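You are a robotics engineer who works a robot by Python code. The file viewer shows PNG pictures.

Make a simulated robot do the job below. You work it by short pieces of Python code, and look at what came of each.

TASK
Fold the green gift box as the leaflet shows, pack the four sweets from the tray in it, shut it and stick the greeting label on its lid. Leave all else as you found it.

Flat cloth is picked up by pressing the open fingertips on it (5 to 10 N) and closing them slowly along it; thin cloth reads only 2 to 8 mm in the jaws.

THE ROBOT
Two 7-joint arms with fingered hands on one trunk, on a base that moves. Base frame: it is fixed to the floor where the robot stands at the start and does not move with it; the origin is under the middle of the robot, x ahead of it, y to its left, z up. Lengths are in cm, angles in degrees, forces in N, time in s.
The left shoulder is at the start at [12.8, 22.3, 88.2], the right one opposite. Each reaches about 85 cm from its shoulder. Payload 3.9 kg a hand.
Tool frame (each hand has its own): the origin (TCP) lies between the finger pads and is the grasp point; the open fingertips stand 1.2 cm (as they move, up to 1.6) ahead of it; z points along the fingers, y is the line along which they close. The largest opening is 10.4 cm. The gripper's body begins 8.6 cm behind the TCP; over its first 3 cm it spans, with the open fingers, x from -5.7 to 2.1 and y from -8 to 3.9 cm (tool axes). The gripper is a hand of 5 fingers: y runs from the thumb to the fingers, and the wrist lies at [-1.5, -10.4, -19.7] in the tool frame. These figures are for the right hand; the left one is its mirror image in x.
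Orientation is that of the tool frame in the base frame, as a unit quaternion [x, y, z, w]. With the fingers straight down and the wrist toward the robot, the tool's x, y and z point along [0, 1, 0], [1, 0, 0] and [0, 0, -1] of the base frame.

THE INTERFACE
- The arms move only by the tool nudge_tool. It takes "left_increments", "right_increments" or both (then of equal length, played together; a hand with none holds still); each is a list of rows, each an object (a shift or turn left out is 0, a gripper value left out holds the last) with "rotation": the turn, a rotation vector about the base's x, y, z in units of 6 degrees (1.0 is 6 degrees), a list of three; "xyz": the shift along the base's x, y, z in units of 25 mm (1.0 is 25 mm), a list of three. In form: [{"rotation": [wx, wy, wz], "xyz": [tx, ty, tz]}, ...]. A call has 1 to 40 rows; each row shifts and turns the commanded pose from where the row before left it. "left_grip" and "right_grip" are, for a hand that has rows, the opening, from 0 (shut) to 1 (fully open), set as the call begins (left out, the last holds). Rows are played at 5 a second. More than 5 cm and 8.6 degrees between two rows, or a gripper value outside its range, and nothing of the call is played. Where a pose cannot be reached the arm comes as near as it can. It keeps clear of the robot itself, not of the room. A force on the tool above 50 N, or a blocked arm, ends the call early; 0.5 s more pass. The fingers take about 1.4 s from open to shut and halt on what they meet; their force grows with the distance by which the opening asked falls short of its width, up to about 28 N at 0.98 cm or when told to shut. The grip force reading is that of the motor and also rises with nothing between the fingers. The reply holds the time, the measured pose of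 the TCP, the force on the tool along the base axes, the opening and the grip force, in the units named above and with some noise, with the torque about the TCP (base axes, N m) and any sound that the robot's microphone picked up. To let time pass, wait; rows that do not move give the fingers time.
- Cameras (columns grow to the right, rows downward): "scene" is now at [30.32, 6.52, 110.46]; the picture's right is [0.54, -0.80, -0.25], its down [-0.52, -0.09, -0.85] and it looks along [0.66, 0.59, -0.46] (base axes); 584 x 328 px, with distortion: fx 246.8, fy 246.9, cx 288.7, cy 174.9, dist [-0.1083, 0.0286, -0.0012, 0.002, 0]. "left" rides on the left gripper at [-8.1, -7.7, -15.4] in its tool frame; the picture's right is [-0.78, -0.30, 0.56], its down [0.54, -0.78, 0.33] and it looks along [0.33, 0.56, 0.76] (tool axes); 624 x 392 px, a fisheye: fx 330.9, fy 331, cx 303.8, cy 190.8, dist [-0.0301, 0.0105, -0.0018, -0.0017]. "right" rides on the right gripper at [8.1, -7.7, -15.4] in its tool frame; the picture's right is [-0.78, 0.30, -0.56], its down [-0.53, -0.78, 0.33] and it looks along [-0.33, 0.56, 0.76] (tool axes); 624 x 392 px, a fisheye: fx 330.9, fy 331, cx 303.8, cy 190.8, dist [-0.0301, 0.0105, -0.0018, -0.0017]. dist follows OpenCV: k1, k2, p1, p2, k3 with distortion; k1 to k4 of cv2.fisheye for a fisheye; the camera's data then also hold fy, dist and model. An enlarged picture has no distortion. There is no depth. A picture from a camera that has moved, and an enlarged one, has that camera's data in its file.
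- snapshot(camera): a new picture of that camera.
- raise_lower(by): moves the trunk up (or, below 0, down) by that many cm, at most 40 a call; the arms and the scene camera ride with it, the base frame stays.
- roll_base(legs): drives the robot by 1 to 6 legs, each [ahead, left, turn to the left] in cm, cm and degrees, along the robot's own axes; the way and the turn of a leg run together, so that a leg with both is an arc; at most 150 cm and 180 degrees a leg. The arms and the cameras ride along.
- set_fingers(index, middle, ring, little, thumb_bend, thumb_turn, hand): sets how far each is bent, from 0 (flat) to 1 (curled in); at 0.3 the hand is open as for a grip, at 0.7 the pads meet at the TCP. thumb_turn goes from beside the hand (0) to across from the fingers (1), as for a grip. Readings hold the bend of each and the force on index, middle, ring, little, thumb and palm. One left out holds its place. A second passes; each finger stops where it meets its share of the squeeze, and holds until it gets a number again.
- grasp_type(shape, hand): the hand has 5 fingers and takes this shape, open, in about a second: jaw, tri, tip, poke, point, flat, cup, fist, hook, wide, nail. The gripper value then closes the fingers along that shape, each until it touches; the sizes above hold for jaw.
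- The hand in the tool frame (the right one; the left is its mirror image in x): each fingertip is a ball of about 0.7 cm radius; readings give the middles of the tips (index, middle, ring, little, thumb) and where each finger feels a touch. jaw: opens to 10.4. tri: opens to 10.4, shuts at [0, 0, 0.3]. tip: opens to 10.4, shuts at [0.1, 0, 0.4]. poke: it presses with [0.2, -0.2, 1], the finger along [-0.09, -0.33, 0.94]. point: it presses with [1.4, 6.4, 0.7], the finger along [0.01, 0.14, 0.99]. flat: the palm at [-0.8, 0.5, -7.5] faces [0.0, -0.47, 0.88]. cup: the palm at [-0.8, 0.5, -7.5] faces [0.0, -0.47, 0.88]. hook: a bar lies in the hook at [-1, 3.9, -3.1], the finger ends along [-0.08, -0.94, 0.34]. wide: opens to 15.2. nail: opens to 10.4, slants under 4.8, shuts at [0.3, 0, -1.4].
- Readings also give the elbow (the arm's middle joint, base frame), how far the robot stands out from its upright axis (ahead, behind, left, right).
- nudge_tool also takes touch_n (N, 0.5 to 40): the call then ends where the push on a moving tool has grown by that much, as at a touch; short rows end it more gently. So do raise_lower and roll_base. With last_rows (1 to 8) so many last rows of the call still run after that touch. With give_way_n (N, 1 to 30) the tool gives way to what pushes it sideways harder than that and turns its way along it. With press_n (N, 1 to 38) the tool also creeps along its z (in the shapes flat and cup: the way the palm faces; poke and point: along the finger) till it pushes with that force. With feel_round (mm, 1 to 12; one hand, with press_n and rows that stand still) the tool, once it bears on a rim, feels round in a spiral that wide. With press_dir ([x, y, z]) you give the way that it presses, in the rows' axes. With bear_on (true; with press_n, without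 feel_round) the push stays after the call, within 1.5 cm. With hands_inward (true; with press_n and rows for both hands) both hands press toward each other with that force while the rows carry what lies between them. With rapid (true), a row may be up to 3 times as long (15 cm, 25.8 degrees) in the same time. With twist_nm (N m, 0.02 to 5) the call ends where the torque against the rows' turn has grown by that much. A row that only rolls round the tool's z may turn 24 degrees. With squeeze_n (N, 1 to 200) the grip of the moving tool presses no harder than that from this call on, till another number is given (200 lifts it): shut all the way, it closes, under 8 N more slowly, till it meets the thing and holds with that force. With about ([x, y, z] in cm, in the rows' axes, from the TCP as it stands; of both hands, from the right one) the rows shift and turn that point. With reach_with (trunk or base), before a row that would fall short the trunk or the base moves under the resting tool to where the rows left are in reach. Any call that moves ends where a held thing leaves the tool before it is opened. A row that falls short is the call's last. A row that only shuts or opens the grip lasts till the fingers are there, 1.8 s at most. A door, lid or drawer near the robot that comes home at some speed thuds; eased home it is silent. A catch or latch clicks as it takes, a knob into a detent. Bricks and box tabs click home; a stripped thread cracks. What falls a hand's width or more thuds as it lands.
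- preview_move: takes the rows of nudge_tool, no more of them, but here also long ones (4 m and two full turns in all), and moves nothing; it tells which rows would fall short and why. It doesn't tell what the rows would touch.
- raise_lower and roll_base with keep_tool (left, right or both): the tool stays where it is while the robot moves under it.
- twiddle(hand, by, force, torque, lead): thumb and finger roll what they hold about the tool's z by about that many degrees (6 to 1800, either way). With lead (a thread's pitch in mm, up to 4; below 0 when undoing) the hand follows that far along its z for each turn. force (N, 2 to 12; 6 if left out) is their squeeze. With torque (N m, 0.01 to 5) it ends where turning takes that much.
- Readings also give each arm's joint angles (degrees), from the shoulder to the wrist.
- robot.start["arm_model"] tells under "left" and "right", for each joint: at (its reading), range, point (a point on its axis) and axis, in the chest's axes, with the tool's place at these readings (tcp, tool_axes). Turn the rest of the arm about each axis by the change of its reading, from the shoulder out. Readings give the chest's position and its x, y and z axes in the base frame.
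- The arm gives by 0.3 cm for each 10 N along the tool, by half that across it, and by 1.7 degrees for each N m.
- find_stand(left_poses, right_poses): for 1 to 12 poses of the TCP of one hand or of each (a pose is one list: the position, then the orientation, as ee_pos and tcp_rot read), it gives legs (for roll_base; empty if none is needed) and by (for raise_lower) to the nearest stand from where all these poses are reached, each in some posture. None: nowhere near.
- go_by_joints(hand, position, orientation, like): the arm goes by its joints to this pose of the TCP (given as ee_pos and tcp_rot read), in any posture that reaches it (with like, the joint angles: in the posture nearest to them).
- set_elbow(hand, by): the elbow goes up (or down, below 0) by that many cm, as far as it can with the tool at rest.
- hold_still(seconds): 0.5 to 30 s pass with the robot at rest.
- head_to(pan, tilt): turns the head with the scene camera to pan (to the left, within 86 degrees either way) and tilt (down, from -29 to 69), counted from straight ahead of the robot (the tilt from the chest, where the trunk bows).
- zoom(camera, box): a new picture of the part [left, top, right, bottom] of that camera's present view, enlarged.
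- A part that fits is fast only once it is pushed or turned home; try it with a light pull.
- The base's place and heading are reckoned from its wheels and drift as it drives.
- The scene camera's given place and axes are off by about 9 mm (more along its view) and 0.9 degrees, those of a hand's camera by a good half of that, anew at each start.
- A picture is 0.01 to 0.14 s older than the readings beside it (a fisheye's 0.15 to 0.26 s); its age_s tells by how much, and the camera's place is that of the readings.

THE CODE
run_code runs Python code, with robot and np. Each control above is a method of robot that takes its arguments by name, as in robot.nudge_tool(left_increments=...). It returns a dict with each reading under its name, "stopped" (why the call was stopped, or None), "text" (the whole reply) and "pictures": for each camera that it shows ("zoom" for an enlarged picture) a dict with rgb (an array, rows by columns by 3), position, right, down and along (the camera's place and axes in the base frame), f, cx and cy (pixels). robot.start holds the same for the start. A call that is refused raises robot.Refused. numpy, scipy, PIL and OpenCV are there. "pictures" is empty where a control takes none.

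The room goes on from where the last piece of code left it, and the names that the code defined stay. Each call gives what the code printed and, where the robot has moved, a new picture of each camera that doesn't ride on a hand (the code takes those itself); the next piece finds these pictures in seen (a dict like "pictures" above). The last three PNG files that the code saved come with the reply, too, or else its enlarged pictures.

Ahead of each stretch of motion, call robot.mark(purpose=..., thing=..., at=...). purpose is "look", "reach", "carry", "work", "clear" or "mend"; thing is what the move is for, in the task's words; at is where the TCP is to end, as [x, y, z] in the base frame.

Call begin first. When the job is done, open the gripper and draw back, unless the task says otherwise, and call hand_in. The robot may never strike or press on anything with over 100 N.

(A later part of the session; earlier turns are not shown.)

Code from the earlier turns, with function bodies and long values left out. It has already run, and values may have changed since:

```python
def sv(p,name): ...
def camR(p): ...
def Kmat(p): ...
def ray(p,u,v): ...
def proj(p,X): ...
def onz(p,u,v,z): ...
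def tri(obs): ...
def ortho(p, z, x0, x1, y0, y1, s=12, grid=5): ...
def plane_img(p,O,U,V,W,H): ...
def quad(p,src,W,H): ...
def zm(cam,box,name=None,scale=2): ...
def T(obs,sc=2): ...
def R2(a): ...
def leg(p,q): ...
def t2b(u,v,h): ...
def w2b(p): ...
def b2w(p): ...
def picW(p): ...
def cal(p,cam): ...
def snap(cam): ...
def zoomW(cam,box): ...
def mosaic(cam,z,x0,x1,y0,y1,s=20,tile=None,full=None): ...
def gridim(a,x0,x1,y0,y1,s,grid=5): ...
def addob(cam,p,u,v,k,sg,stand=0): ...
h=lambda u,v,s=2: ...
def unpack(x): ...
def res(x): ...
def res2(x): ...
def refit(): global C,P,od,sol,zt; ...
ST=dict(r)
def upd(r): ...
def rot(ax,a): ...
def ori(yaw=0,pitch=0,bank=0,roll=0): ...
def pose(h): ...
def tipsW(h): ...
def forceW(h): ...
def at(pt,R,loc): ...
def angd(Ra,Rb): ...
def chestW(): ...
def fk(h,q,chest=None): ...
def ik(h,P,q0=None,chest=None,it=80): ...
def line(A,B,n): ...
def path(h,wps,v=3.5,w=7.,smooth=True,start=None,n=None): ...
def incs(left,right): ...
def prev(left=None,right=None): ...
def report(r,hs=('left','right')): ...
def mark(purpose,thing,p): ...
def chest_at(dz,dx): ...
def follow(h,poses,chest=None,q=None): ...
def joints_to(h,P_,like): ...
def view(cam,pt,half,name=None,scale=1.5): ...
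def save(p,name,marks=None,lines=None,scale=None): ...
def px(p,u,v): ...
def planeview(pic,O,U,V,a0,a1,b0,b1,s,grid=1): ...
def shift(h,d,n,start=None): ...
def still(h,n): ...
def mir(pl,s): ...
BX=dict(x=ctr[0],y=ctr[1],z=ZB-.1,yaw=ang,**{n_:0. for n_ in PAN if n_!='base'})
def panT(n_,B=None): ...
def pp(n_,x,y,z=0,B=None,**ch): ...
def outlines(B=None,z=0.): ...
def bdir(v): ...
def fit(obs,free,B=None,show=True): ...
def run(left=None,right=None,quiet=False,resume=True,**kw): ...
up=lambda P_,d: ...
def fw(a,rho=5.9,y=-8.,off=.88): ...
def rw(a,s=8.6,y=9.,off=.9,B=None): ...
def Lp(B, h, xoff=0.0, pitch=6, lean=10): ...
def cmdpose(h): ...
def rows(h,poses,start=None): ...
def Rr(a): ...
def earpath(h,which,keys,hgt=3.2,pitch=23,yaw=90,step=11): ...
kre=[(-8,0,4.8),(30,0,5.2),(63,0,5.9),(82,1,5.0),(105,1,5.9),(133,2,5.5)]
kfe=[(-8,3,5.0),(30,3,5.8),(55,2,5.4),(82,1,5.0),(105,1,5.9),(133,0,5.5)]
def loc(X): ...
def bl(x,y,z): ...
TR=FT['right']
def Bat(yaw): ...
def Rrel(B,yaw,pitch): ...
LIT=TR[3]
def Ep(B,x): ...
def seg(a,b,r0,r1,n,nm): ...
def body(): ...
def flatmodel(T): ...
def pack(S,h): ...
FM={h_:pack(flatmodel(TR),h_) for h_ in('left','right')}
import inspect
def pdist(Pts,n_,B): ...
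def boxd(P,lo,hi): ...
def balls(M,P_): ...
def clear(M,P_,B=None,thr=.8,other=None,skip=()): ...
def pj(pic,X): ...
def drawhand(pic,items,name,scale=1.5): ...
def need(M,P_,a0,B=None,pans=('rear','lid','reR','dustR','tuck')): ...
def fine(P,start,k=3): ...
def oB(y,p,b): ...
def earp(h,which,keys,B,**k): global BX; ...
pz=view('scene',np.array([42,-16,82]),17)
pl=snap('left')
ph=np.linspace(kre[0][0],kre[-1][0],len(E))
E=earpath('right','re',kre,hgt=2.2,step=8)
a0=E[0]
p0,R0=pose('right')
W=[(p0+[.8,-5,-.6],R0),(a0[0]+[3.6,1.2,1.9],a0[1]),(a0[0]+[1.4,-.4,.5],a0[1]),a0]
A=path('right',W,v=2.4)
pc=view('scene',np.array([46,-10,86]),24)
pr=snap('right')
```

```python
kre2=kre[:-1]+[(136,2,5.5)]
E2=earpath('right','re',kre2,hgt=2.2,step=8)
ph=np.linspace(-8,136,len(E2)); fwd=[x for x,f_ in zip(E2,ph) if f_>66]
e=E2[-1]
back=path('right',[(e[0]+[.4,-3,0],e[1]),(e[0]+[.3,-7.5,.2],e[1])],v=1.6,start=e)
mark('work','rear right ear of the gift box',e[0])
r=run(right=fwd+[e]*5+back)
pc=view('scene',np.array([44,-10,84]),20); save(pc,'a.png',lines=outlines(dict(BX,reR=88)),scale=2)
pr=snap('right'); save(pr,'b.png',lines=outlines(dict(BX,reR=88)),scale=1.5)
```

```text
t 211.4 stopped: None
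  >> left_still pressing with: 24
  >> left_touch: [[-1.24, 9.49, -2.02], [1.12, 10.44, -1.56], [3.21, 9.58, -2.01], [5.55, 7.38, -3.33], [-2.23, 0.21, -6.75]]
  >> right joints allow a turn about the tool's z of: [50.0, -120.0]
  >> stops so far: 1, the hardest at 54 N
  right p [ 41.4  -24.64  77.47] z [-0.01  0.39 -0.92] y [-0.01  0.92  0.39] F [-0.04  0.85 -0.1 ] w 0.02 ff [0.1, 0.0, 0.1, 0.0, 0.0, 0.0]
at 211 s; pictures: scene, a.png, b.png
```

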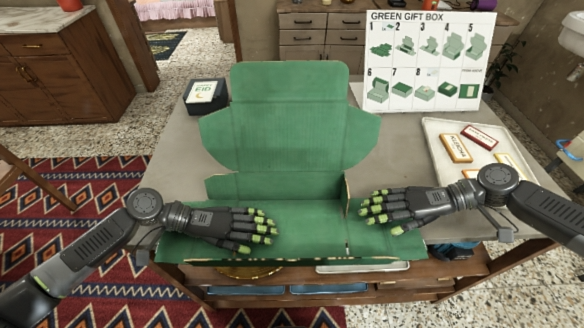

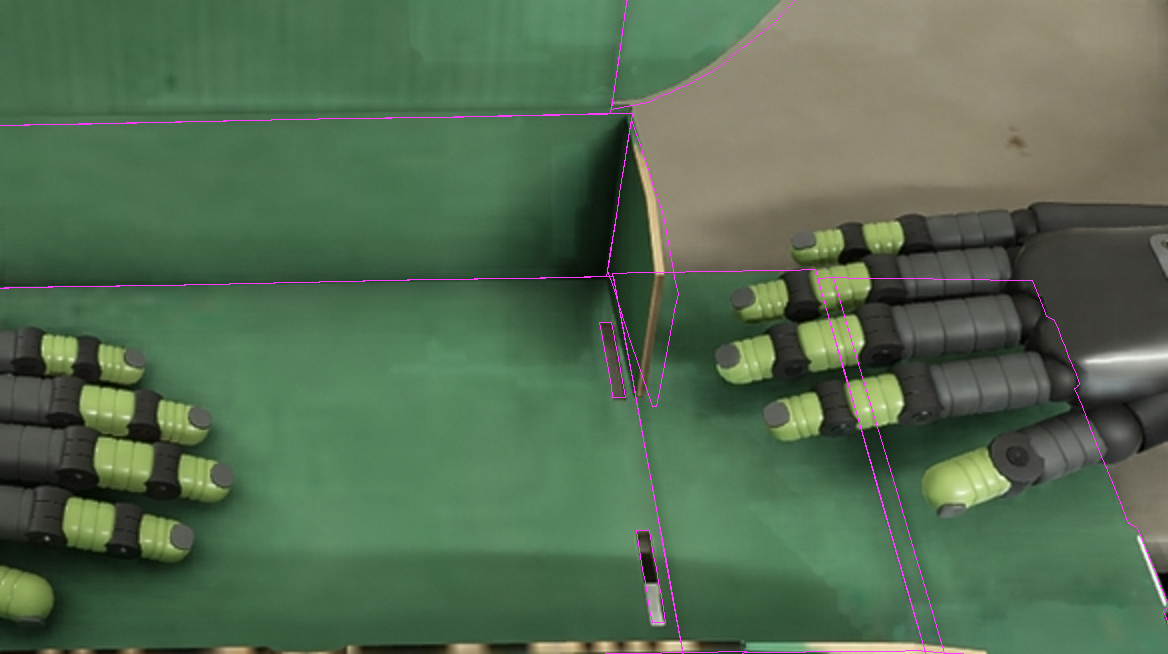

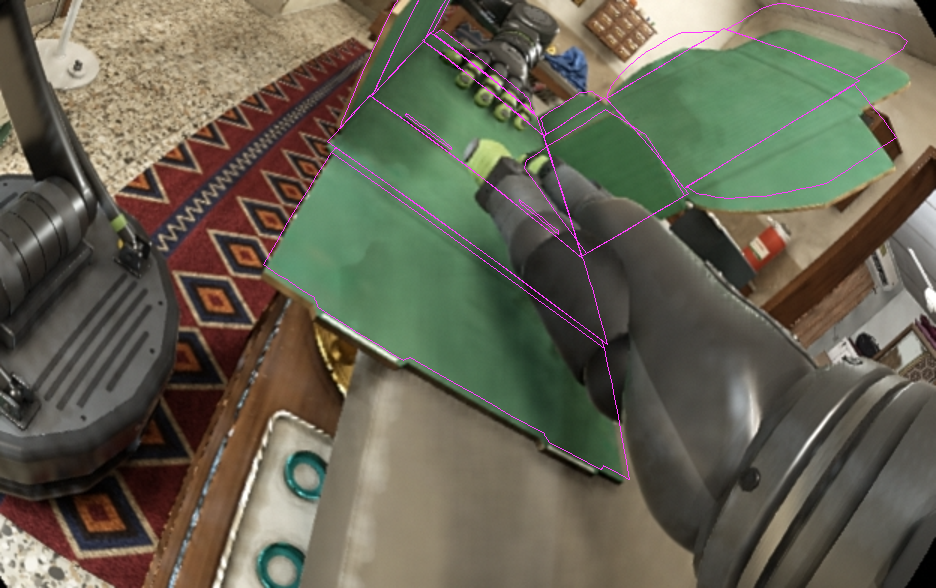

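```python
BX['reR']=92
fit([(px(pc,659,273),'reR',13.85,-19.25),(px(pc,641,395),'reR',8.2,-19.1),(px(pc,632,105),'rear',15.65,-11.9),(px(pr,690,203),'rear',15.65,-11.9),(px(pr,892,166),'dustR',27.9,-17.95),(px(pr,868,104),'lid',30.9,-11.15)],['rear','reR','lid','dustR'])
F=earpath('right','fe',kfe[:-1]+[(134,0,5.5)],hgt=2.2,step=8)
f0=F[0]; p0,R0=pose('right')
W=[(p0+[-1,-6.5,.3],R0),(np.array([f0[0][0]+4,-32.5,77.6]),R0),(np.array([f0[0][0]-.8,-30.5,77.0]),R0),(f0[0]+[-1.0,-.6,.2],f0[1]),f0]
A=path('right',W,v=2.8)
for x in A: print(np.round(x[0],1),clear(FM['right'],x,thr=.9))
ph=np.linspace(-8,134,len(F))
for x,f_,q in zip(F,ph,follow('right',F)): print(round(f_),np.round(x[0],1),clear(FM['right'],x,dict(BX,feR=max(f_,0)),thr=.9,other=(FM['left'],pose('left'))),np.round(q[0]))
```

```text
{'rear': 72.0, 'reR': 92.22, 'lid': 0.04, 'dustR': -2.79} res [0.08 0.14 0.13 0.14 0.55 0.18]
[ 41.3 -26.9  77.6] []
[ 41.  -29.1  77.7] []
[ 40.6 -30.8  77.8] []
[ 39.9 -31.4  77.8] []
[ 37.9 -31.9  77.8] []
[ 34.9 -32.2  77.7] []
[ 31.6 -32.4  77.7] []
[ 28.7 -32.5  77.6] []
[ 25.7 -31.7  77.3] []
[ 24.3 -30.3  77. ] []
[ 24.2 -28.3  76.7] []
[ 24.1 -25.9  76.3] []
[ 24.1 -24.   76. ] []
[ 25.1 -23.   75.8] ['feR/little 0.7-']
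-8 [ 25.1 -23.   75.8] ['feR/little 0.7-'] [  28.   91.  -64.  125.  146.  -40. -110.]
0 [ 25.8 -23.1  75.9] ['feR/little 0.0-'] [  28.   90.  -63.  124.  145.  -41. -108.]
8 [ 26.4 -23.2  76.1] ['feR/little 0.0-'] [  27.   90.  -61.  123.  145.  -42. -107.]
16 [ 27.2 -23.3  76.2] ['feR/little 0.0-'] [  26.   89.  -59.  122.  144.  -43. -106.]
24 [ 28.  -23.5  76.4] ['feR/little 0.0-'] [  25.   88.  -55.  121.  143.  -45. -104.]
31 [ 28.9 -23.6  76.6] ['feR/little 0.0-'] [  22.   87.  -51.  119.  142.  -46. -102.]
39 [ 30.2 -23.9  76.8] ['feR/little 0.0-'] [ 19.  85. -45. 118. 140. -49. -99.]
47 [ 31.5 -24.2  77. ] ['feR/ringf 0.0-'] [ 15.  82. -38. 115. 138. -52. -96.]
55 [ 32.7 -24.3  77.2] ['feR/ringf 0.0-'] [ 11.  78. -29. 114. 133. -56. -91.]
63 [ 33.8 -24.   77.3] ['feR/ringf 0.0-'] [  8.  72. -22. 112. 127. -61. -86.]
71 [ 34.8 -23.7  77.4] ['feR/middle 0.0-'] [  8.  67. -17. 111. 122. -66. -81.]
79 [ 35.5 -23.3  77.4] ['feR/middle 0.0-'] [  9.  62. -14. 110. 118. -69. -78.]
87 [ 36.1 -22.6  77.5] ['feR/middle 0.0-'] [ 10.  59. -13. 110. 115. -71. -76.]
95 [ 36.4 -21.9  77.6] ['feR/middle 0.0-'] [ 11.  57. -13. 110. 113. -72. -74.]
102 [ 36.7 -21.1  77.7] ['feR/middle 0.0-'] [ 12.  55. -14. 110. 111. -73. -72.]
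110 [ 37.  -20.1  77.7] ['feR/middle 0.0-', 'reR/ringf 0.5+'] [ 14.  54. -15. 110. 110. -73. -71.]
118 [ 37.3 -19.1  77.6] ['feR/index 0.0-', 'reR/ringf 0.3-'] [ 15.  53. -16. 111. 108. -72. -70.]
126 [ 37.6 -18.2  77.5] ['feR/index 0.0-', 'reR/little -0.5-'] [ 16.  52. -18. 111. 107. -72. -68.]
134 [ 37.8 -17.1  77.3] ['feR/index 0.0-', 'reR/little -0.7-'] [ 18.  51. -20. 111. 106. -71. -67.]
at 211 s; pictures: none, as the robot has not moved
```

```python
kfe2=[(-8,3,4.6),(28,3,5.4),(52,2,5.2),(80,1,5.0),(108,1,5.7),(134,0,4.6)]
F=earpath('right','fe',kfe2,hgt=2.2,step=8,yaw=81)
f0=F[0]; p0,R0=pose('right')
W=[(p0+[-1,-6.3,.3],R0),(np.array([f0[0][0]+4,-31.8,77.6]),ori(86,23)),(np.array([f0[0][0]-.8,-29.5,77.0]),f0[1]),(f0[0]+[-1.0,-.6,.2],f0[1]),f0]
A=path('right',W,v=2.8)
for x in A:
    c_=clear(FM['right'],x,thr=1.)
    if c_: print(np.round(x[0],1),c_)
ph=np.linspace(-8,134,len(F))
for x,f_ in zip(F,ph): print(round(f_),np.round(x[0],1),clear(FM['right'],x,dict(BX,feR=max(f_,0)),thr=.9,other=(FM['left'],pose('left'))))
prev(right=A+F[1:])
```

```text
[ 24.3 -21.7  75.8] ['feR/little 0.7-']
-8 [ 24.3 -21.7  75.8] ['feR/little 0.7-']
0 [ 25.  -21.8  75.9] ['feR/little 0.0-']
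8 [ 25.6 -21.9  76. ] ['feR/little 0.0-']
16 [ 26.3 -22.1  76.2] ['feR/little 0.0-']
24 [ 27.1 -22.3  76.3] ['feR/little 0.0-']
31 [ 28.  -22.5  76.5] ['feR/little 0.0-']
39 [ 29.1 -23.2  76.8] ['feR/ringf 0.0-']
47 [ 30.4 -23.7  77. ] ['feR/ringf 0.0-']
55 [ 31.5 -23.7  77.2] ['feR/ringf 0.0-']
63 [ 32.5 -23.7  77.3] ['feR/middle 0.0-']
71 [ 33.5 -23.5  77.4] ['feR/middle 0.0-']
79 [ 34.3 -23.   77.5] ['feR/middle 0.0-']
87 [ 34.6 -22.4  77.5] ['feR/middle 0.0-']
95 [ 34.9 -21.6  77.6] ['feR/middle 0.0-']
102 [ 35.1 -20.9  77.6] ['feR/middle 0.0-']
110 [ 35.3 -20.1  77.7] ['feR/index 0.0-']
118 [ 35.6 -19.4  77.6] ['feR/index 0.0-', 'reR/ringf 0.7+']
126 [ 35.8 -18.7  77.4] ['feR/index 0.0-', 'reR/ringf 0.7-']
134 [ 35.9 -17.8  77.2] ['front/thumbtip 0.6+', 'feR/index 0.0-', 'reR/little 0.1-']
PREVIEW every row is in reach
right fingertips at the last pose, as now bent (base frame): [[103.3, 0.8, 83.1], [101.8, 2.8, 83.1], [102.3, 5.2, 83.2], [104.5, 7.7, 83.4], [108.1, -1.3, 83.7]]
at 211 s; pictures: scene
```

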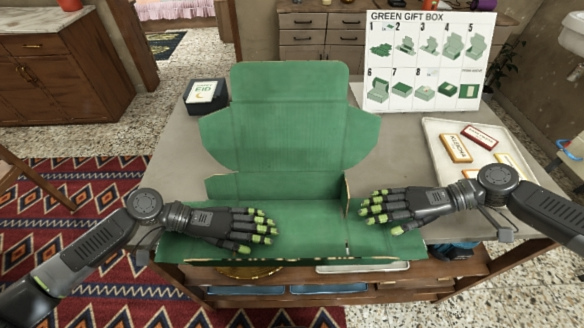

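```python
e=F[-1]
back=path('right',[(e[0]+[-.5,-3,0],e[1]),(e[0]+[-1.2,-7.5,.2],e[1])],v=1.8,start=e)
mark('work','front right ear of the gift box',e[0])
r=run(right=A+F[1:9])
if not r['stopped'] and np.linalg.norm(forceW('right'))<3:
    r=run(right=F[9:]+[e]*5+back)
pc=view('scene',np.array([39,-12,84]),20); save(pc,'a.png',lines=outlines(dict(BX,feR=90)),scale=2)
pr=snap('right'); save(pr,'b.png',lines=outlines(dict(BX,feR=90)),scale=2)
```

```text
t 216.3 stopped: None
  >> left_still pressing with: 24
  >> left_touch: [[-1.2, 9.37, -2.04], [1.07, 10.33, -1.46], [3.33, 9.6, -1.97], [5.53, 7.33, -3.21], [-2.32, 0.24, -6.7]]
  >> right_touch: [-, -, [-3.66, 10.37, -2.16], -, -]
  >> right joints allow a turn about the tool's z of: [60.0, -160.0]
  >> stops so far: 1, the hardest at 54 N
  right p [ 31.39 -23.68  77.36] z [ 0.06  0.39 -0.92] y [0.14 0.91 0.39] F [-0.05 -0.82 -0.4 ] w 0.02 ff [0.0, 0.1, 1.2, 0.0, 0.0, 0.0]
t 222.1 stopped: None
  >> left_still pressing with: 24
  >> left_touch: [[-1.13, 9.47, -1.99], [1.04, 10.44, -1.55], [3.28, 9.48, -1.95], [5.49, 7.33, -3.18], [-2.11, 0.12, -6.84]]
  >> right joints allow a turn about the tool's z of: [40.0, -140.0]
  >> stops so far: 1, the hardest at 54 N
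  right p [ 34.96 -25.45  77.54] z [ 0.06  0.39 -0.92] y [0.14 0.91 0.39] F [ 0.04 -0.54 -0.3 ] w 0.02 ff [0.0, 0.1, 0.0, 0.0, 0.0, 0.0]
at 222 s; pictures: scene, a.png, b.png
```

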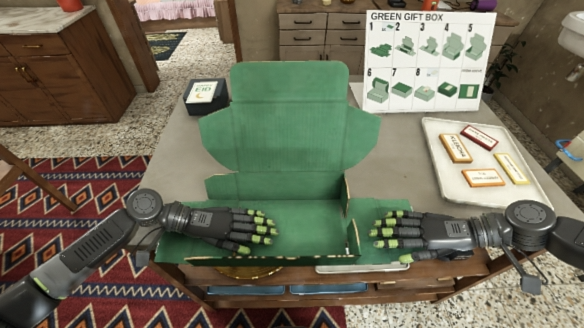

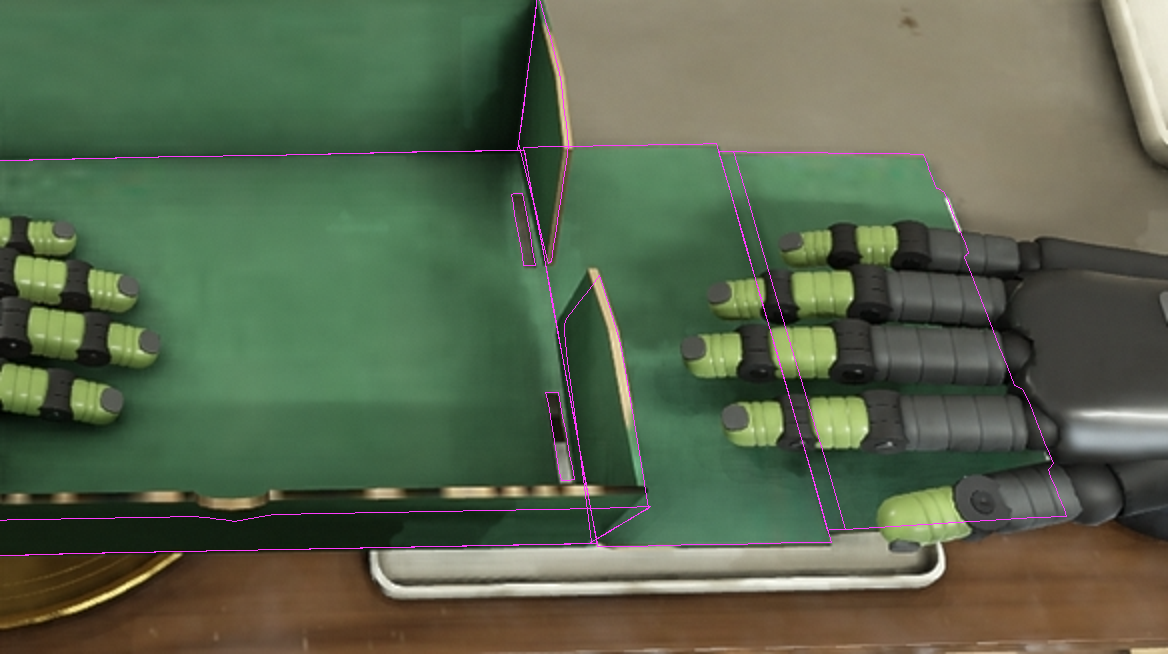

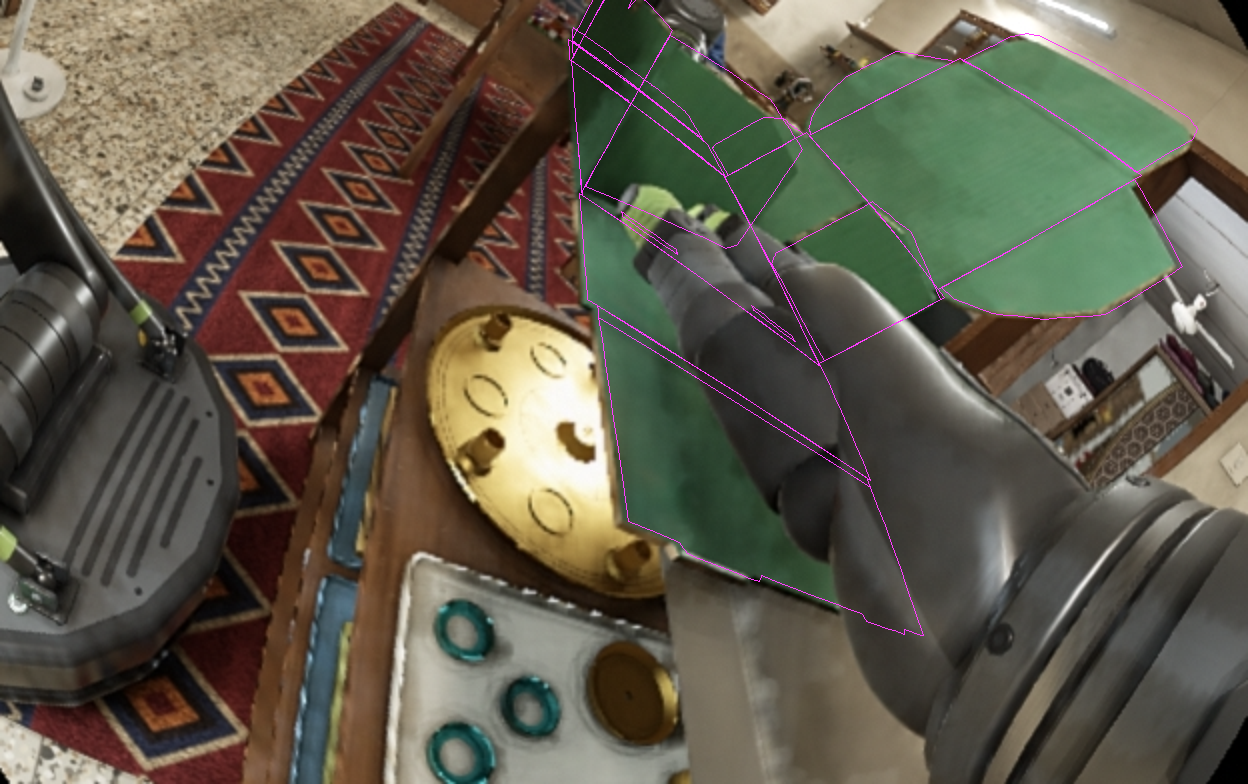

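```python
BX['feR']=91
fit([(px(pc,593,269),'feR',-13.85,-19.25),(px(pc,648,490),'front',-15.6,-11.9),(px(pc,236,505),'front',-14.5,0),(px(pc,567,146),'reR',13.85,-19.25)],['front','feR','rear'])
RING=TR[2]
def sidept(h,sg,rho,x,off=.82,B=None):
    s=1 if h=='left' else -1; L='L' if s>0 else 'R'
    return pp('side'+L,x,s*(12.15+rho),-off,B=B,**{'side'+L:sg})
def liftpath(h,B=None):
    s=1 if h=='left' else -1; B=B or BX; mx=np.array([-s,1,1]); L='L' if s>0 else 'R'
    out=[]; sgs=[0,10,21,33,45,57,68,78,88]
    for sg in sgs:
        yaw=np.interp(sg,[15,55],[81,90]); pitch=np.interp(sg,[0,30,88],[20,23,32]); R=rot('z',B['yaw'])@ori(-s*yaw,pitch)
        x=np.interp(sg,[12,62],[-6.6,.7]); rho=np.interp(sg,[0,30,88],[12.2,13.3,14.3])
        p=sidept(h,sg,rho,x,B=B)-R@(RING*mx)
        Bn=dict(B,**{'side'+L:sg}); d,Lc=pdist(balls(FM[h],(p,R)),'in'+L,Bn); d=(d-FM[h][1]).min()
        p=p+panT('in'+L,Bn)[0][:,2]*d; out.append((p,R))
    return sgs,out
sgs,Lp=liftpath('right')
l0=Lp[0]; p0,R0=pose('right')
W=[(l0[0]+[-3.2,1.5,4.0],l0[1]),(l0[0]+[-4.9,0,1.6],l0[1]),(l0[0]+[-4.6,0,-.7],l0[1]),(l0[0]+[-.8,0,-.8],l0[1]),l0]
A=path('right',W,v=2.4)
for x in A: print(np.round(x[0]+x[1]@LIT,1),clear(FM['right'],x,thr=1.))
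for sg,x in zip(sgs,Lp): print(sg,np.round(x[0]+x[1]@RING,1),clear(FM['right'],x,dict(BX,sideR=sg),thr=1.2))
U=path('right',Lp[1:],v=1.7,start=l0); prev(right=A+U); print(len(A),len(U))
```

```text
{'front': 81.66, 'feR': 90.44, 'rear': 72.25} res [0.   0.03 0.07 0.06]
[ 39.6 -21.6  83.8] []
[ 38.  -22.5  83.7] []
[ 36.4 -23.5  83.6] []
[ 34.8 -24.5  83.4] []
[ 33.2 -25.6  83.2] []
[ 31.7 -26.8  82.5] []
[ 30.7 -27.7  80.5] []
[ 31.  -27.7  78.3] []
[ 32.5 -27.7  78.3] ['inR/little 0.9-']
[ 34.5 -27.7  78.2] ['inR/little 0.5-']
[ 35.6 -27.7  79. ] ['inR/ringf -0.7-', 'table/little 0.6']
0 [ 33.8 -25.   78.6] ['inR/ringf -0.7-', 'table/little 0.6']
10 [ 33.8 -25.4  81. ] ['inR/ringf 0.0-', 'table/little 1.2']
21 [ 35.2 -25.3  83.7] ['inR/middle -0.0-']
33 [ 36.9 -24.8  86.3] ['inR/middle -0.0-']
45 [ 38.7 -23.5  88.7] ['inR/middle 0.0-']
57 [ 40.4 -21.6  90.9] ['inR/middle -0.1-']
68 [ 41.1 -19.3  92.7] ['inR/middle -0.3-']
78 [ 41.1 -17.1  93.8] ['inR/middle -0.4-']
88 [ 41.1 -14.6  94.5] ['inR/middle -0.4-']
PREVIEW every row is in reach
right fingertips at the last pose, as now bent (base frame): [[107.7, 2.8, 94.1], [106.0, 4.7, 94.3], [106.2, 7.1, 94.2], [107.9, 10.0, 94.1], [112.9, 1.6, 94.0]]
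11 17
at 222 s; pictures: scene
```

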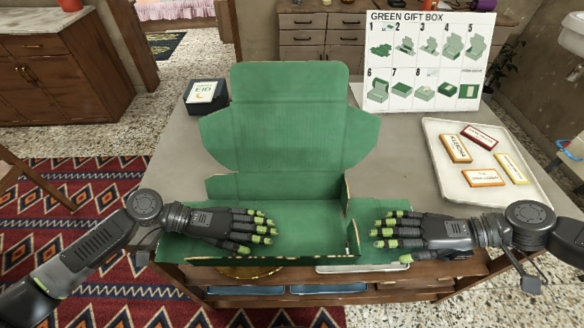

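```python
print(onz(*px(pz,1120,533),80.0),onz(*px(pz,1120,533),78.5))
def liftpath(h,B=None,x0=-6.55):
    s=1 if h=='left' else -1; B=B or BX; mx=np.array([-s,1,1]); L='L' if s>0 else 'R'
    out=[]; sgs=[0,10,21,33,45,57,68,78,88]
    for sg in sgs:
        yaw=np.interp(sg,[15,55],[82,90]); pitch=np.interp(sg,[0,30,88],[22,23,32]); R=rot('z',B['yaw'])@ori(-s*yaw,pitch)
        x=np.interp(sg,[12,62],[x0,.7]); rho=np.interp(sg,[0,12,35,88],[11.0,11.4,13.2,14.3])
        p=sidept(h,sg,rho,x,off=3,B=B)-R@(RING*mx); Bn=dict(B,**{'side'+L:sg})
        for it in range(4):
            d,Lc=pdist(balls(FM[h],(p,R)),'in'+L,Bn); d=(d-FM[h][1]).min(); p=p+panT('in'+L,Bn)[0][:,2]*d
        out.append((p,R))
    return sgs,out
sgs,Lp=liftpath('right')
l0=Lp[0]; p0,R0=pose('right')
W=[(l0[0]+[-3.2,1.0,4.8],l0[1]),(l0[0]+[-4.9,0,2.4],l0[1]),(l0[0]+[-4.6,0,-.7],l0[1]),(l0[0]+[-.9,0,-.9],l0[1]),l0]
A=path('right',W,v=2.4)
for x in A: print(np.round(x[0]+x[1]@LIT,1),clear(FM['right'],x,thr=1.))
for sg,x in zip(sgs,Lp): print(sg,np.round(x[0]+x[1]@RING,1),clear(FM['right'],x,dict(BX,sideR=sg),thr=1.2))
```

```text
[ 36.17 -30.66  80.  ] [ 36.79 -31.59  78.5 ]
[ 39.6 -21.6  83.8] []
[ 37.9 -22.5  83.7] []
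[ 36.2 -23.4  83.6] []
[ 34.5 -24.3  83.3] []
[ 32.9 -25.2  82.9] []
[ 31.3 -26.2  81.7] []
[ 30.9 -26.4  79.3] []
[ 31.1 -26.4  77.3] []
[ 32.6 -26.4  77.2] []
[ 34.6 -26.4  77.1] []
[ 35.7 -26.4  78. ] ['inR/ringf 0.0-', 'table/little 0.6']
0 [ 33.9 -23.8  77.6] ['inR/ringf 0.0-', 'table/little 0.6']
10 [ 33.9 -24.2  80.7] ['inR/ringf 0.0-', 'table/little 0.9']
21 [ 35.2 -24.5  83.4] ['inR/middle -0.0-']
33 [ 37.  -24.5  86.1] ['inR/middle 0.0-']
45 [ 38.7 -23.4  88.6] ['inR/middle -0.0-']
57 [ 40.4 -21.6  90.8] ['inR/middle 0.0-']
68 [ 41.1 -19.6  92.5] ['inR/middle 0.0-']
78 [ 41.1 -17.4  93.7] ['inR/middle -0.0-']
88 [ 41.1 -15.   94.5] ['inR/middle -0.0-']
at 222 s; pictures: none, as the robot has not moved
```

```python
def liftpath(h,B=None,x0=-6.45):
    s=1 if h=='left' else -1; B=B or BX; mx=np.array([-s,1,1]); L='L' if s>0 else 'R'
    out=[]; sgs=[0,10,21,33,45,57,68,78,88]
    for sg in sgs:
        yaw=np.interp(sg,[10,57],[69,90]); pitch=np.interp(sg,[0,30,88],[22,23,32]); R=rot('z',B['yaw'])@ori(-s*yaw,pitch)
        x=np.interp(sg,[12,62],[x0,.7]); rho=np.interp(sg,[0,12,35,88],[10.8,11.2,13.2,14.3])
        p=sidept(h,sg,rho,x,off=3,B=B)-R@(RING*mx); Bn=dict(B,**{'side'+L:sg})
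        for it in range(4):
            d,Lc=pdist(balls(FM[h],(p,R)),'in'+L,Bn); d=(d-FM[h][1]).min(); p=p+panT('in'+L,Bn)[0][:,2]*d
        out.append((p,R))
    return sgs,out
sgs,Lp=liftpath('right')
l0=Lp[0]; p0,R0=pose('right')
W=[(l0[0]+[-2.6,1.0,4.9],ori(73,22)),(l0[0]+[-4.3,0,2.4],l0[1]),(l0[0]+[-4.0,0,-.6],l0[1]),(l0[0]+[-.9,0,-.8],l0[1]),l0]
A=path('right',W,v=2.4)
for x in A: print(np.round(x[0]+x[1]@LIT,1),clear(FM['right'],x,thr=1.2))
for sg,x in zip(sgs,Lp): print(sg,np.round(x[0]+x[1]@RING,1),clear(FM['right'],x,dict(BX,sideR=sg),thr=1.2))
U=path('right',Lp[1:],v=1.7,start=l0)
ok=all(not [c for c in clear(FM['right'],x,thr=.15)] for x in A[:-1])
if ok:
    mark('work','right side wall of the gift box',Lp[-1][0])
    r=run(right=A+U[:6])
    pc=snap('scene'); save(pc,'a.png',lines=outlines(dict(BX,sideR=28)),scale=2)
```

```text
[ 39.5 -21.4  83.8] []
[ 37.9 -22.1  83.8] []
[ 36.2 -22.9  83.7] []
[ 34.5 -23.8  83.6] []
[ 33.  -24.7  83.4] []
[ 31.5 -25.8  82.6] []
[ 30.9 -26.6  80.5] []
[ 31.1 -26.6  78.1] []
[ 32.1 -26.6  77.7] []
[ 34.  -26.6  77.6] ['inR/little 0.8-']
[ 35.2 -26.6  78.4] ['inR/little 0.0-', 'table/little 1.1']
0 [ 34.  -23.6  78. ] ['inR/little 0.0-', 'table/little 1.1']
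10 [ 34.  -24.   80.9] ['sideR/middle 1.1-', 'spineR/middle 0.8-', 'inR/ringf 0.0-']
21 [ 35.3 -24.5  83.3] ['inR/middle -0.0-']
33 [ 37.  -24.5  86. ] ['inR/middle 0.0-']
45 [ 38.7 -23.4  88.5] ['inR/middle -0.0-']
57 [ 40.4 -21.6  90.8] ['inR/middle 0.0-']
68 [ 41.1 -19.6  92.5] ['inR/middle 0.0-']
78 [ 41.1 -17.4  93.7] ['inR/middle -0.0-']
88 [ 41.1 -15.   94.5] ['inR/middle -0.0-']
t 226.0 stopped: None
  >> left_still pressing with: 24
  >> left_touch: [[-1.03, 9.36, -2.02], [1.09, 10.42, -1.45], [3.29, 9.64, -1.99], -, [-2.18, 0.11, -6.86]]
  >> right_touch: [-, [-0.76, 10.96, -2.49], -, -, -]
  >> right joints allow a turn about the tool's z of: [90.0, -140.0]
  >> stops so far: 1, the hardest at 54 N
  right p [ 31.14 -31.33  78.49] z [ 0.09  0.38 -0.92] y [0.2  0.9  0.39] F [-0.38  0.44 -1.7 ] w 0.02 ff [0.0, 1.4, 0.0, 0.0, 0.1, 0.1]
at 226 s; pictures: scene, a.png
```

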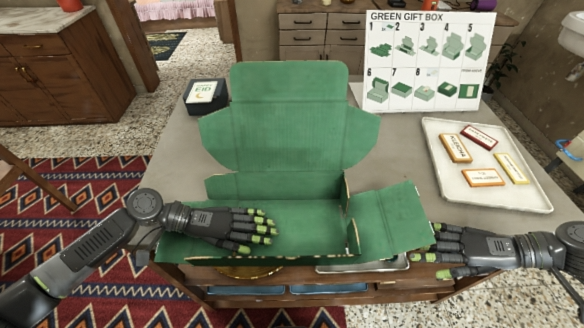

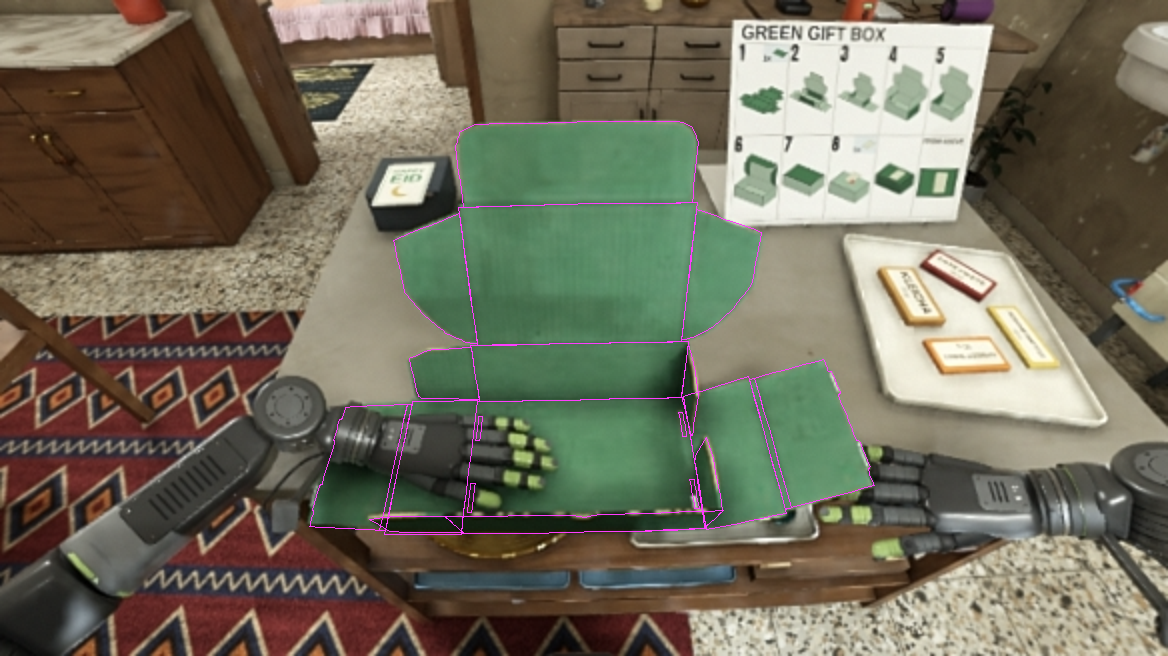

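```python
r=run(right=U[6:]+[U[-1]]*2)
pc=view('scene',np.array([41,-14,88]),24); save(pc,'a.png',lines=outlines(dict(BX,sideR=88)),scale=2)
pr=snap('right'); save(pr,'b.png',lines=outlines(dict(BX,sideR=88)),scale=1.5)
if not r['stopped'] and np.linalg.norm(forceW('right'))<4:
    r=upd(robot.set_fingers(index=.36,middle=.36,ring=.36,little=.36,thumb_bend=.7,thumb_turn=1.,hand='right')); report(r,['right'])
    print(ST['right_fingertips'],ST['right_bend']); print(tipsW('right'))
    pc2=view('scene',np.array([41,-18,88]),24); save(pc2,'c.png',lines=outlines(dict(BX,sideR=72)),scale=2)
```

```text
t 230.2 stopped: None
  >> left_mean force: [0.2, 0.94, 23.38]
  >> left_still pressing with: 24
  >> left_touch: [[-1.21, 9.44, -2.0], [1.0, 10.46, -1.46], [3.2, 9.62, -2.06], -, [-2.34, 0.1, -6.85]]
  >> right_mean force: [0.54, 0.29, -0.13]
  >> right_touch: [-, [-1.03, 11.5, -1.88], -, -, -]
  >> right joints allow a turn about the tool's z of: [50.0, -130.0]
  >> stops so far: 1, the hardest at 54 N
  right p [ 37.76 -22.14  86.86] z [-0.01  0.53 -0.85] y [-0.    0.85  0.53] F [ 0.52 -1.01  0.7 ] w 0.02 ff [0.0, 0.6, 0.0, 0.0, 0.1, 0.0]
t 231.5 stopped: None
  >> left_mean force: [0.05, 1.23, 23.02]
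  >> left_still pressing with: 24
  >> left_touch: [[-1.11, 9.3, -2.0], [1.08, 10.31, -1.48], [3.31, 9.49, -2.06], -, [-2.23, 0.12, -6.81]]
  >> right_mean force: [0.58, 0.06, 0.09]
  >> right_touch: [-, [-0.77, 8.45, 0.72], -, -, -]
  >> stops so far: 1, the hardest at 54 N
  right p [ 37.66 -22.    87.36] z [-0.01  0.53 -0.85] y [-0.    0.85  0.53] F [-0.47 -0.8   0.6 ] w 6.66 ff [0.0, 0.6, 0.1, 0.0, 0.0, 0.0]
[[0.56, 5.33, 0.27], [-1.12, 7.9, 0.2], [-2.73, 5.66, 0.12], [-4.73, 5.89, -2.03], [6.92, 1.1, -2.64]] [0.35, 0.18, 0.33, 0.26, 0.86, 0.28]
[[ 37.07 -17.36  89.98]
 [ 38.74 -15.2   91.39]
 [ 40.36 -17.12  90.25]
 [ 42.39 -18.06  92.18]
 [ 30.76 -22.55  90.24]]
at 233 s; pictures: scene, a.png, b.png, c.png
```

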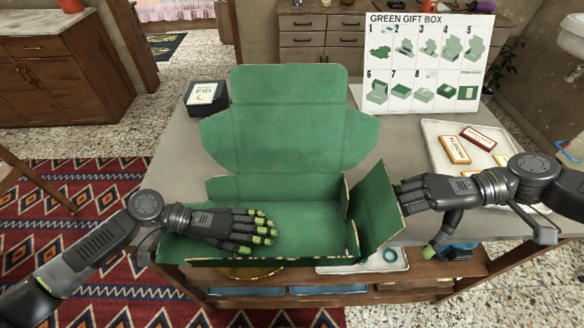

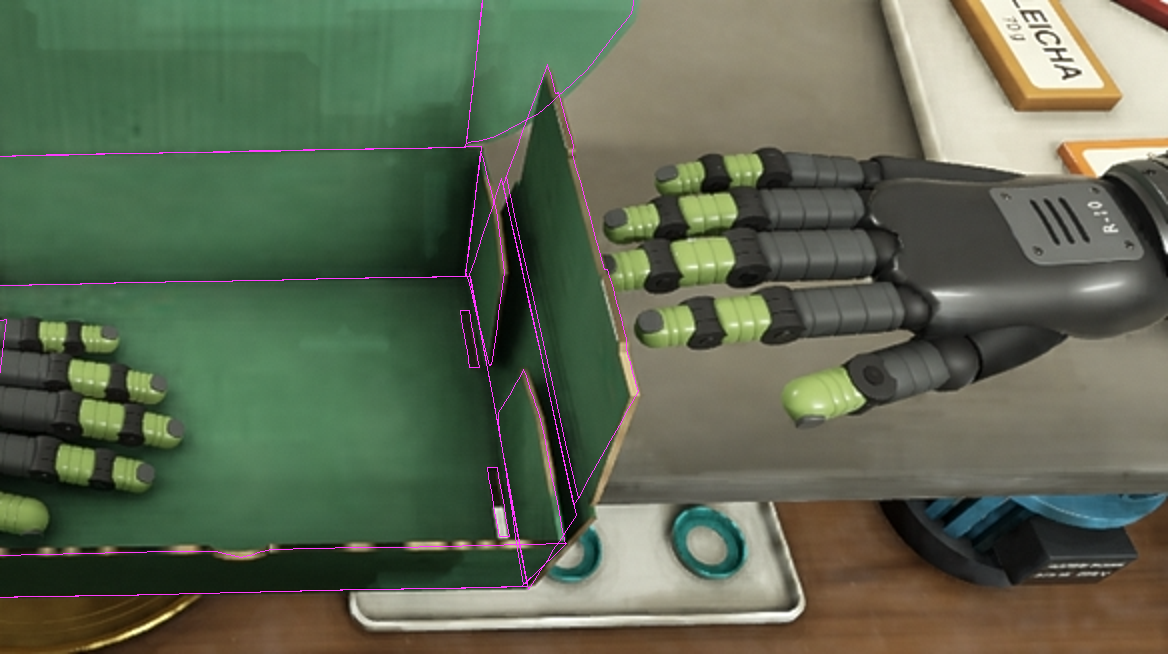

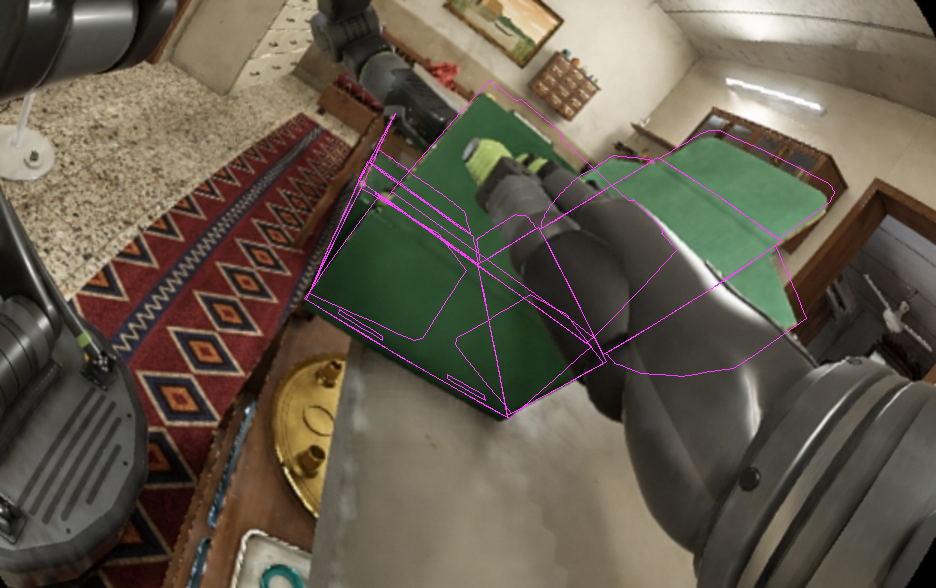

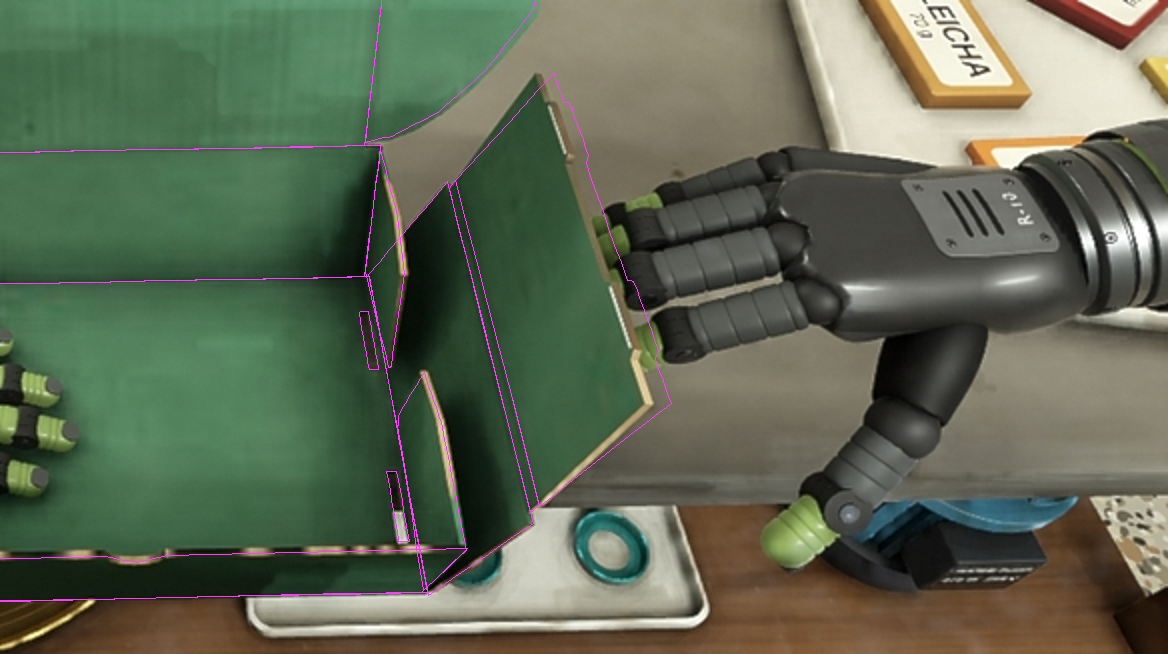

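```python
print(r['text'])
r2=robot.snapshot(camera='right'); print({k:v for k,v in r2.items() if k not in('pictures','text')})
print(ST['left_bend'])
```

```text
t: 231.5
left_ee_pos: [82.32, -2.87, 74.21]
left_tcp_rot: [0.6, 0.763, 0.184, 0.156]
left_force: [-0.4, 1.3, 25.6]
left_mean force: [0.05, 1.23, 23.02]
left_still pressing with: 24
left_moment: [0.01, -0.56, -0.03]
left_gripper_width: 9.6
left_finger_force: 0.0
left_shape: flat
left_bend: [0.0, 0.0, 0.0, 0.0, 0.7, 0.0]
left_finger forces: [2.4, 4.5, 5.2, 0.1, 11.0, 0.0]
left_fingertips: [[-1.12, 9.66, -2.46], [1.04, 10.59, -1.93], [3.27, 9.81, -2.43], [5.5, 7.84, -3.96], [-3.57, 5.8, -4.66]]
left_touch: [[-1.11, 9.3, -2.0], [1.08, 10.31, -1.48], [3.31, 9.49, -2.06], -, [-2.23, 0.12, -6.81]]
left_joint angles: [29.8, 49.3, -42.6, 101.8, 114.1, -60.5, -77.6]
left_elbow: [55.98, -34.41, 89.33]
right_ee_pos: [114.39, 6.27, 87.36]
right_tcp_rot: [0.778, -0.563, -0.159, 0.227]
right_force: [0.9, -0.2, 0.6]
right_mean force: [0.58, 0.06, 0.09]
right_moment: [0.01, 0.01, -0.01]
right_gripper_width: 6.66
right_finger_force: 0.8
right_shape: fingers
right_bend: [0.35, 0.18, 0.33, 0.26, 0.86, 0.28]
right_finger forces: [0.0, 0.6, 0.1, 0.0, 0.0, 0.0]
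right_fingertips: [[0.56, 5.33, 0.27], [-1.12, 7.9, 0.2], [-2.73, 5.66, 0.12], [-4.73, 5.89, -2.03], [6.92, 1.1, -2.64]]
right_touch: [-, [-0.77, 8.45, 0.72], -, -, -]
right_joint angles: [92.9, 79.6, -106.5, 109.3, 159.5, -55.9, -98.6]
right_elbow: [152.25, -6.41, 107.85]
trunk travel left (down, up): [-20.9, 18.3]
robot x, y, heading: [104.43, -34.28, 107.7]
stands out: [44.5, 41.2, 54.2, 61.0]
chest position: [104.46, -34.12, 110.02]
chest axes: [[-0.3025, 0.9462, -0.1152], [-0.9525, -0.3044, 0.001], [-0.0341, 0.1101, 0.9933]]
head pan, tilt: [0.1, 44.0]
stops so far: 1, the hardest at 54 N
{'stopped': None, 'taken': ''}
[0.0, 0.0, 0.0, 0.0, 0.7, 0.0]
at 233 s; pictures: none, as the robot has not moved
```

```python
r=upd(robot.hold_still(seconds=.5)); print(ST['right_fingertips'],ST['right_bend'],ST['right_finger forces'],ST['right_shape'])
pc2=view('scene',np.array([41,-18,88]),24); save(pc2,'c.png',marks=tipsW('right'),scale=2)
```

```text
[[0.56, 5.21, 0.41], [-1.06, 4.48, 0.89], [-2.81, 5.19, 0.03], [-4.74, 5.07, -1.63], [7.11, -0.79, -1.95]] [0.36, 0.39, 0.36, 0.36, 0.75, 0.3] [0.0, 0.0, 0.2, 0.1, 0.0, 0.0] fingers
at 233 s; pictures: scene, c.png
```

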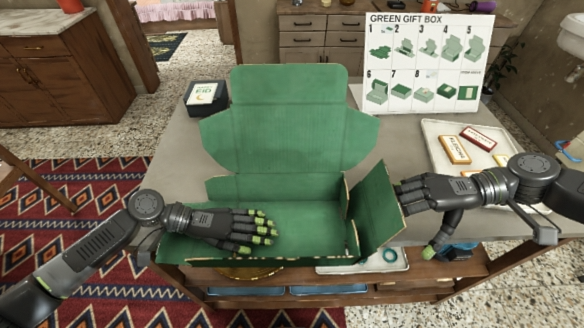

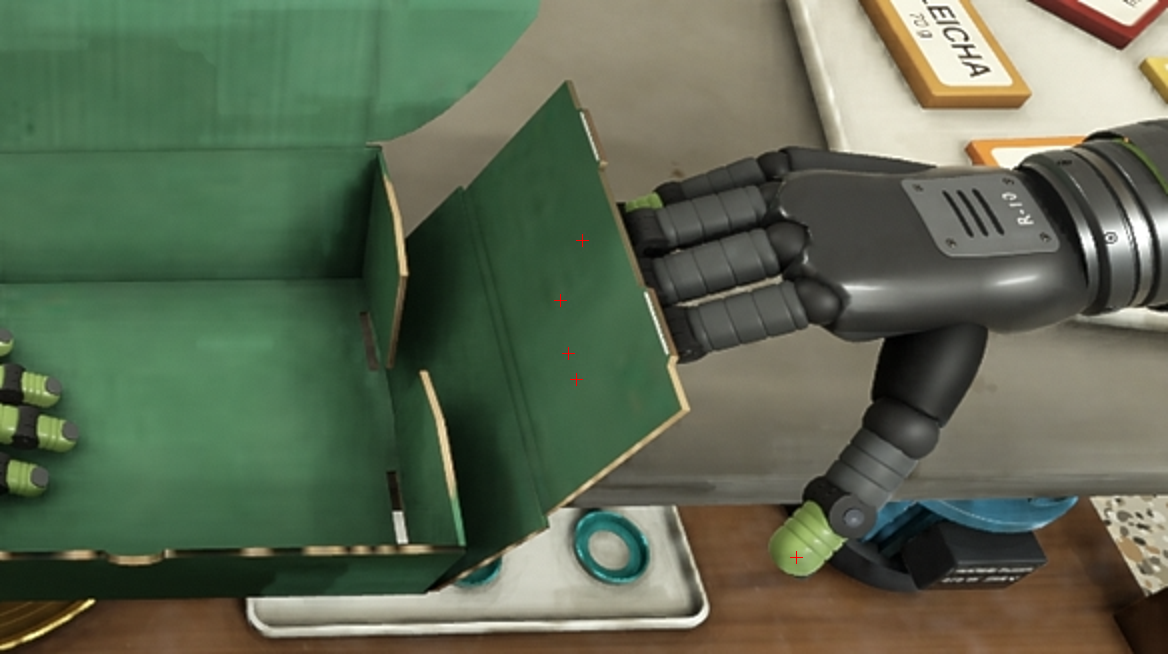

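```python
r=upd(robot.hold_still(seconds=1.)); print(r['t'],ST['right_fingertips'],ST['right_bend'],ST['right_finger forces'],ST['right_shape'])
```

```text
234.4 [[0.56, 5.21, 0.41], [-1.06, 4.48, 0.89], [-2.9, 5.32, 0.1], [-4.74, 5.07, -1.63], [6.92, -0.84, -1.74]] [0.36, 0.39, 0.35, 0.36, 0.75, 0.33] [0.1, 0.1, 0.3, 0.1, 0.0, 0.0] fingers
at 234 s; pictures: scene
```

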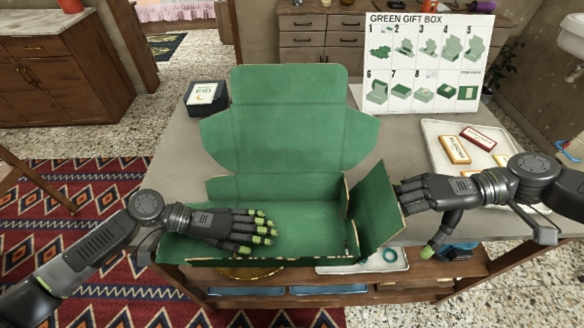

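```python
r=upd(robot.set_fingers(thumb_bend=.7,thumb_turn=1.,hand='right')); print(r['t'],r['stopped'],ST['right_fingertips'],ST['right_bend'],ST['right_finger forces'],ST['right_shape'])
```

```text
235.8 None [[0.56, 5.21, 0.41], [-1.06, 4.48, 0.89], [-2.83, 5.15, -0.05], [-4.74, 5.07, -1.63], [6.54, -1.26, -1.36]] [0.36, 0.39, 0.36, 0.36, 0.34, 0.4] [0.1, 0.0, 0.3, 0.0, 0.0, 0.0] fingers
at 236 s; pictures: scene
```

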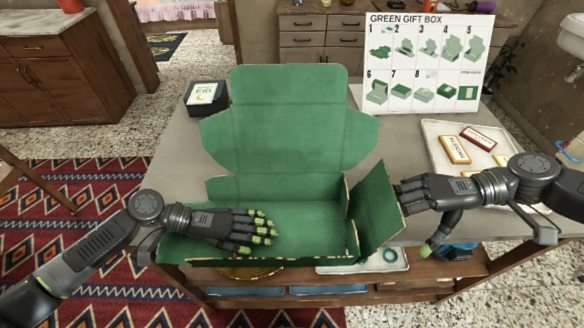

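```python
r=upd(robot.grasp_type(shape='jaw',hand='right')); print(r['t'],r['stopped'],ST['right_fingertips'],ST['right_bend'],ST['right_finger forces'],ST['right_shape'],ST['right_gripper_width'])
pc2=view('scene',np.array([41,-18,88]),24); save(pc2,'c.png',marks=tipsW('right'),lines=outlines(dict(BX,sideR=68)),scale=2)
pr=snap('right'); save(pr,'b.png',marks=tipsW('right'),scale=2)
```

```text
236.7 None [[0.59, 5.7, 0.3], [-1.11, 5.81, 0.41], [-2.71, 5.88, 0.06], [-4.27, 5.55, -1.78], [0.45, -5.83, 0.22]] [0.32, 0.31, 0.3, 0.32, 0.33, 0.94] [0.0, 0.4, 0.1, 0.1, 0.0, 0.0] jaw 9.58
at 237 s; pictures: scene, c.png, b.png
```

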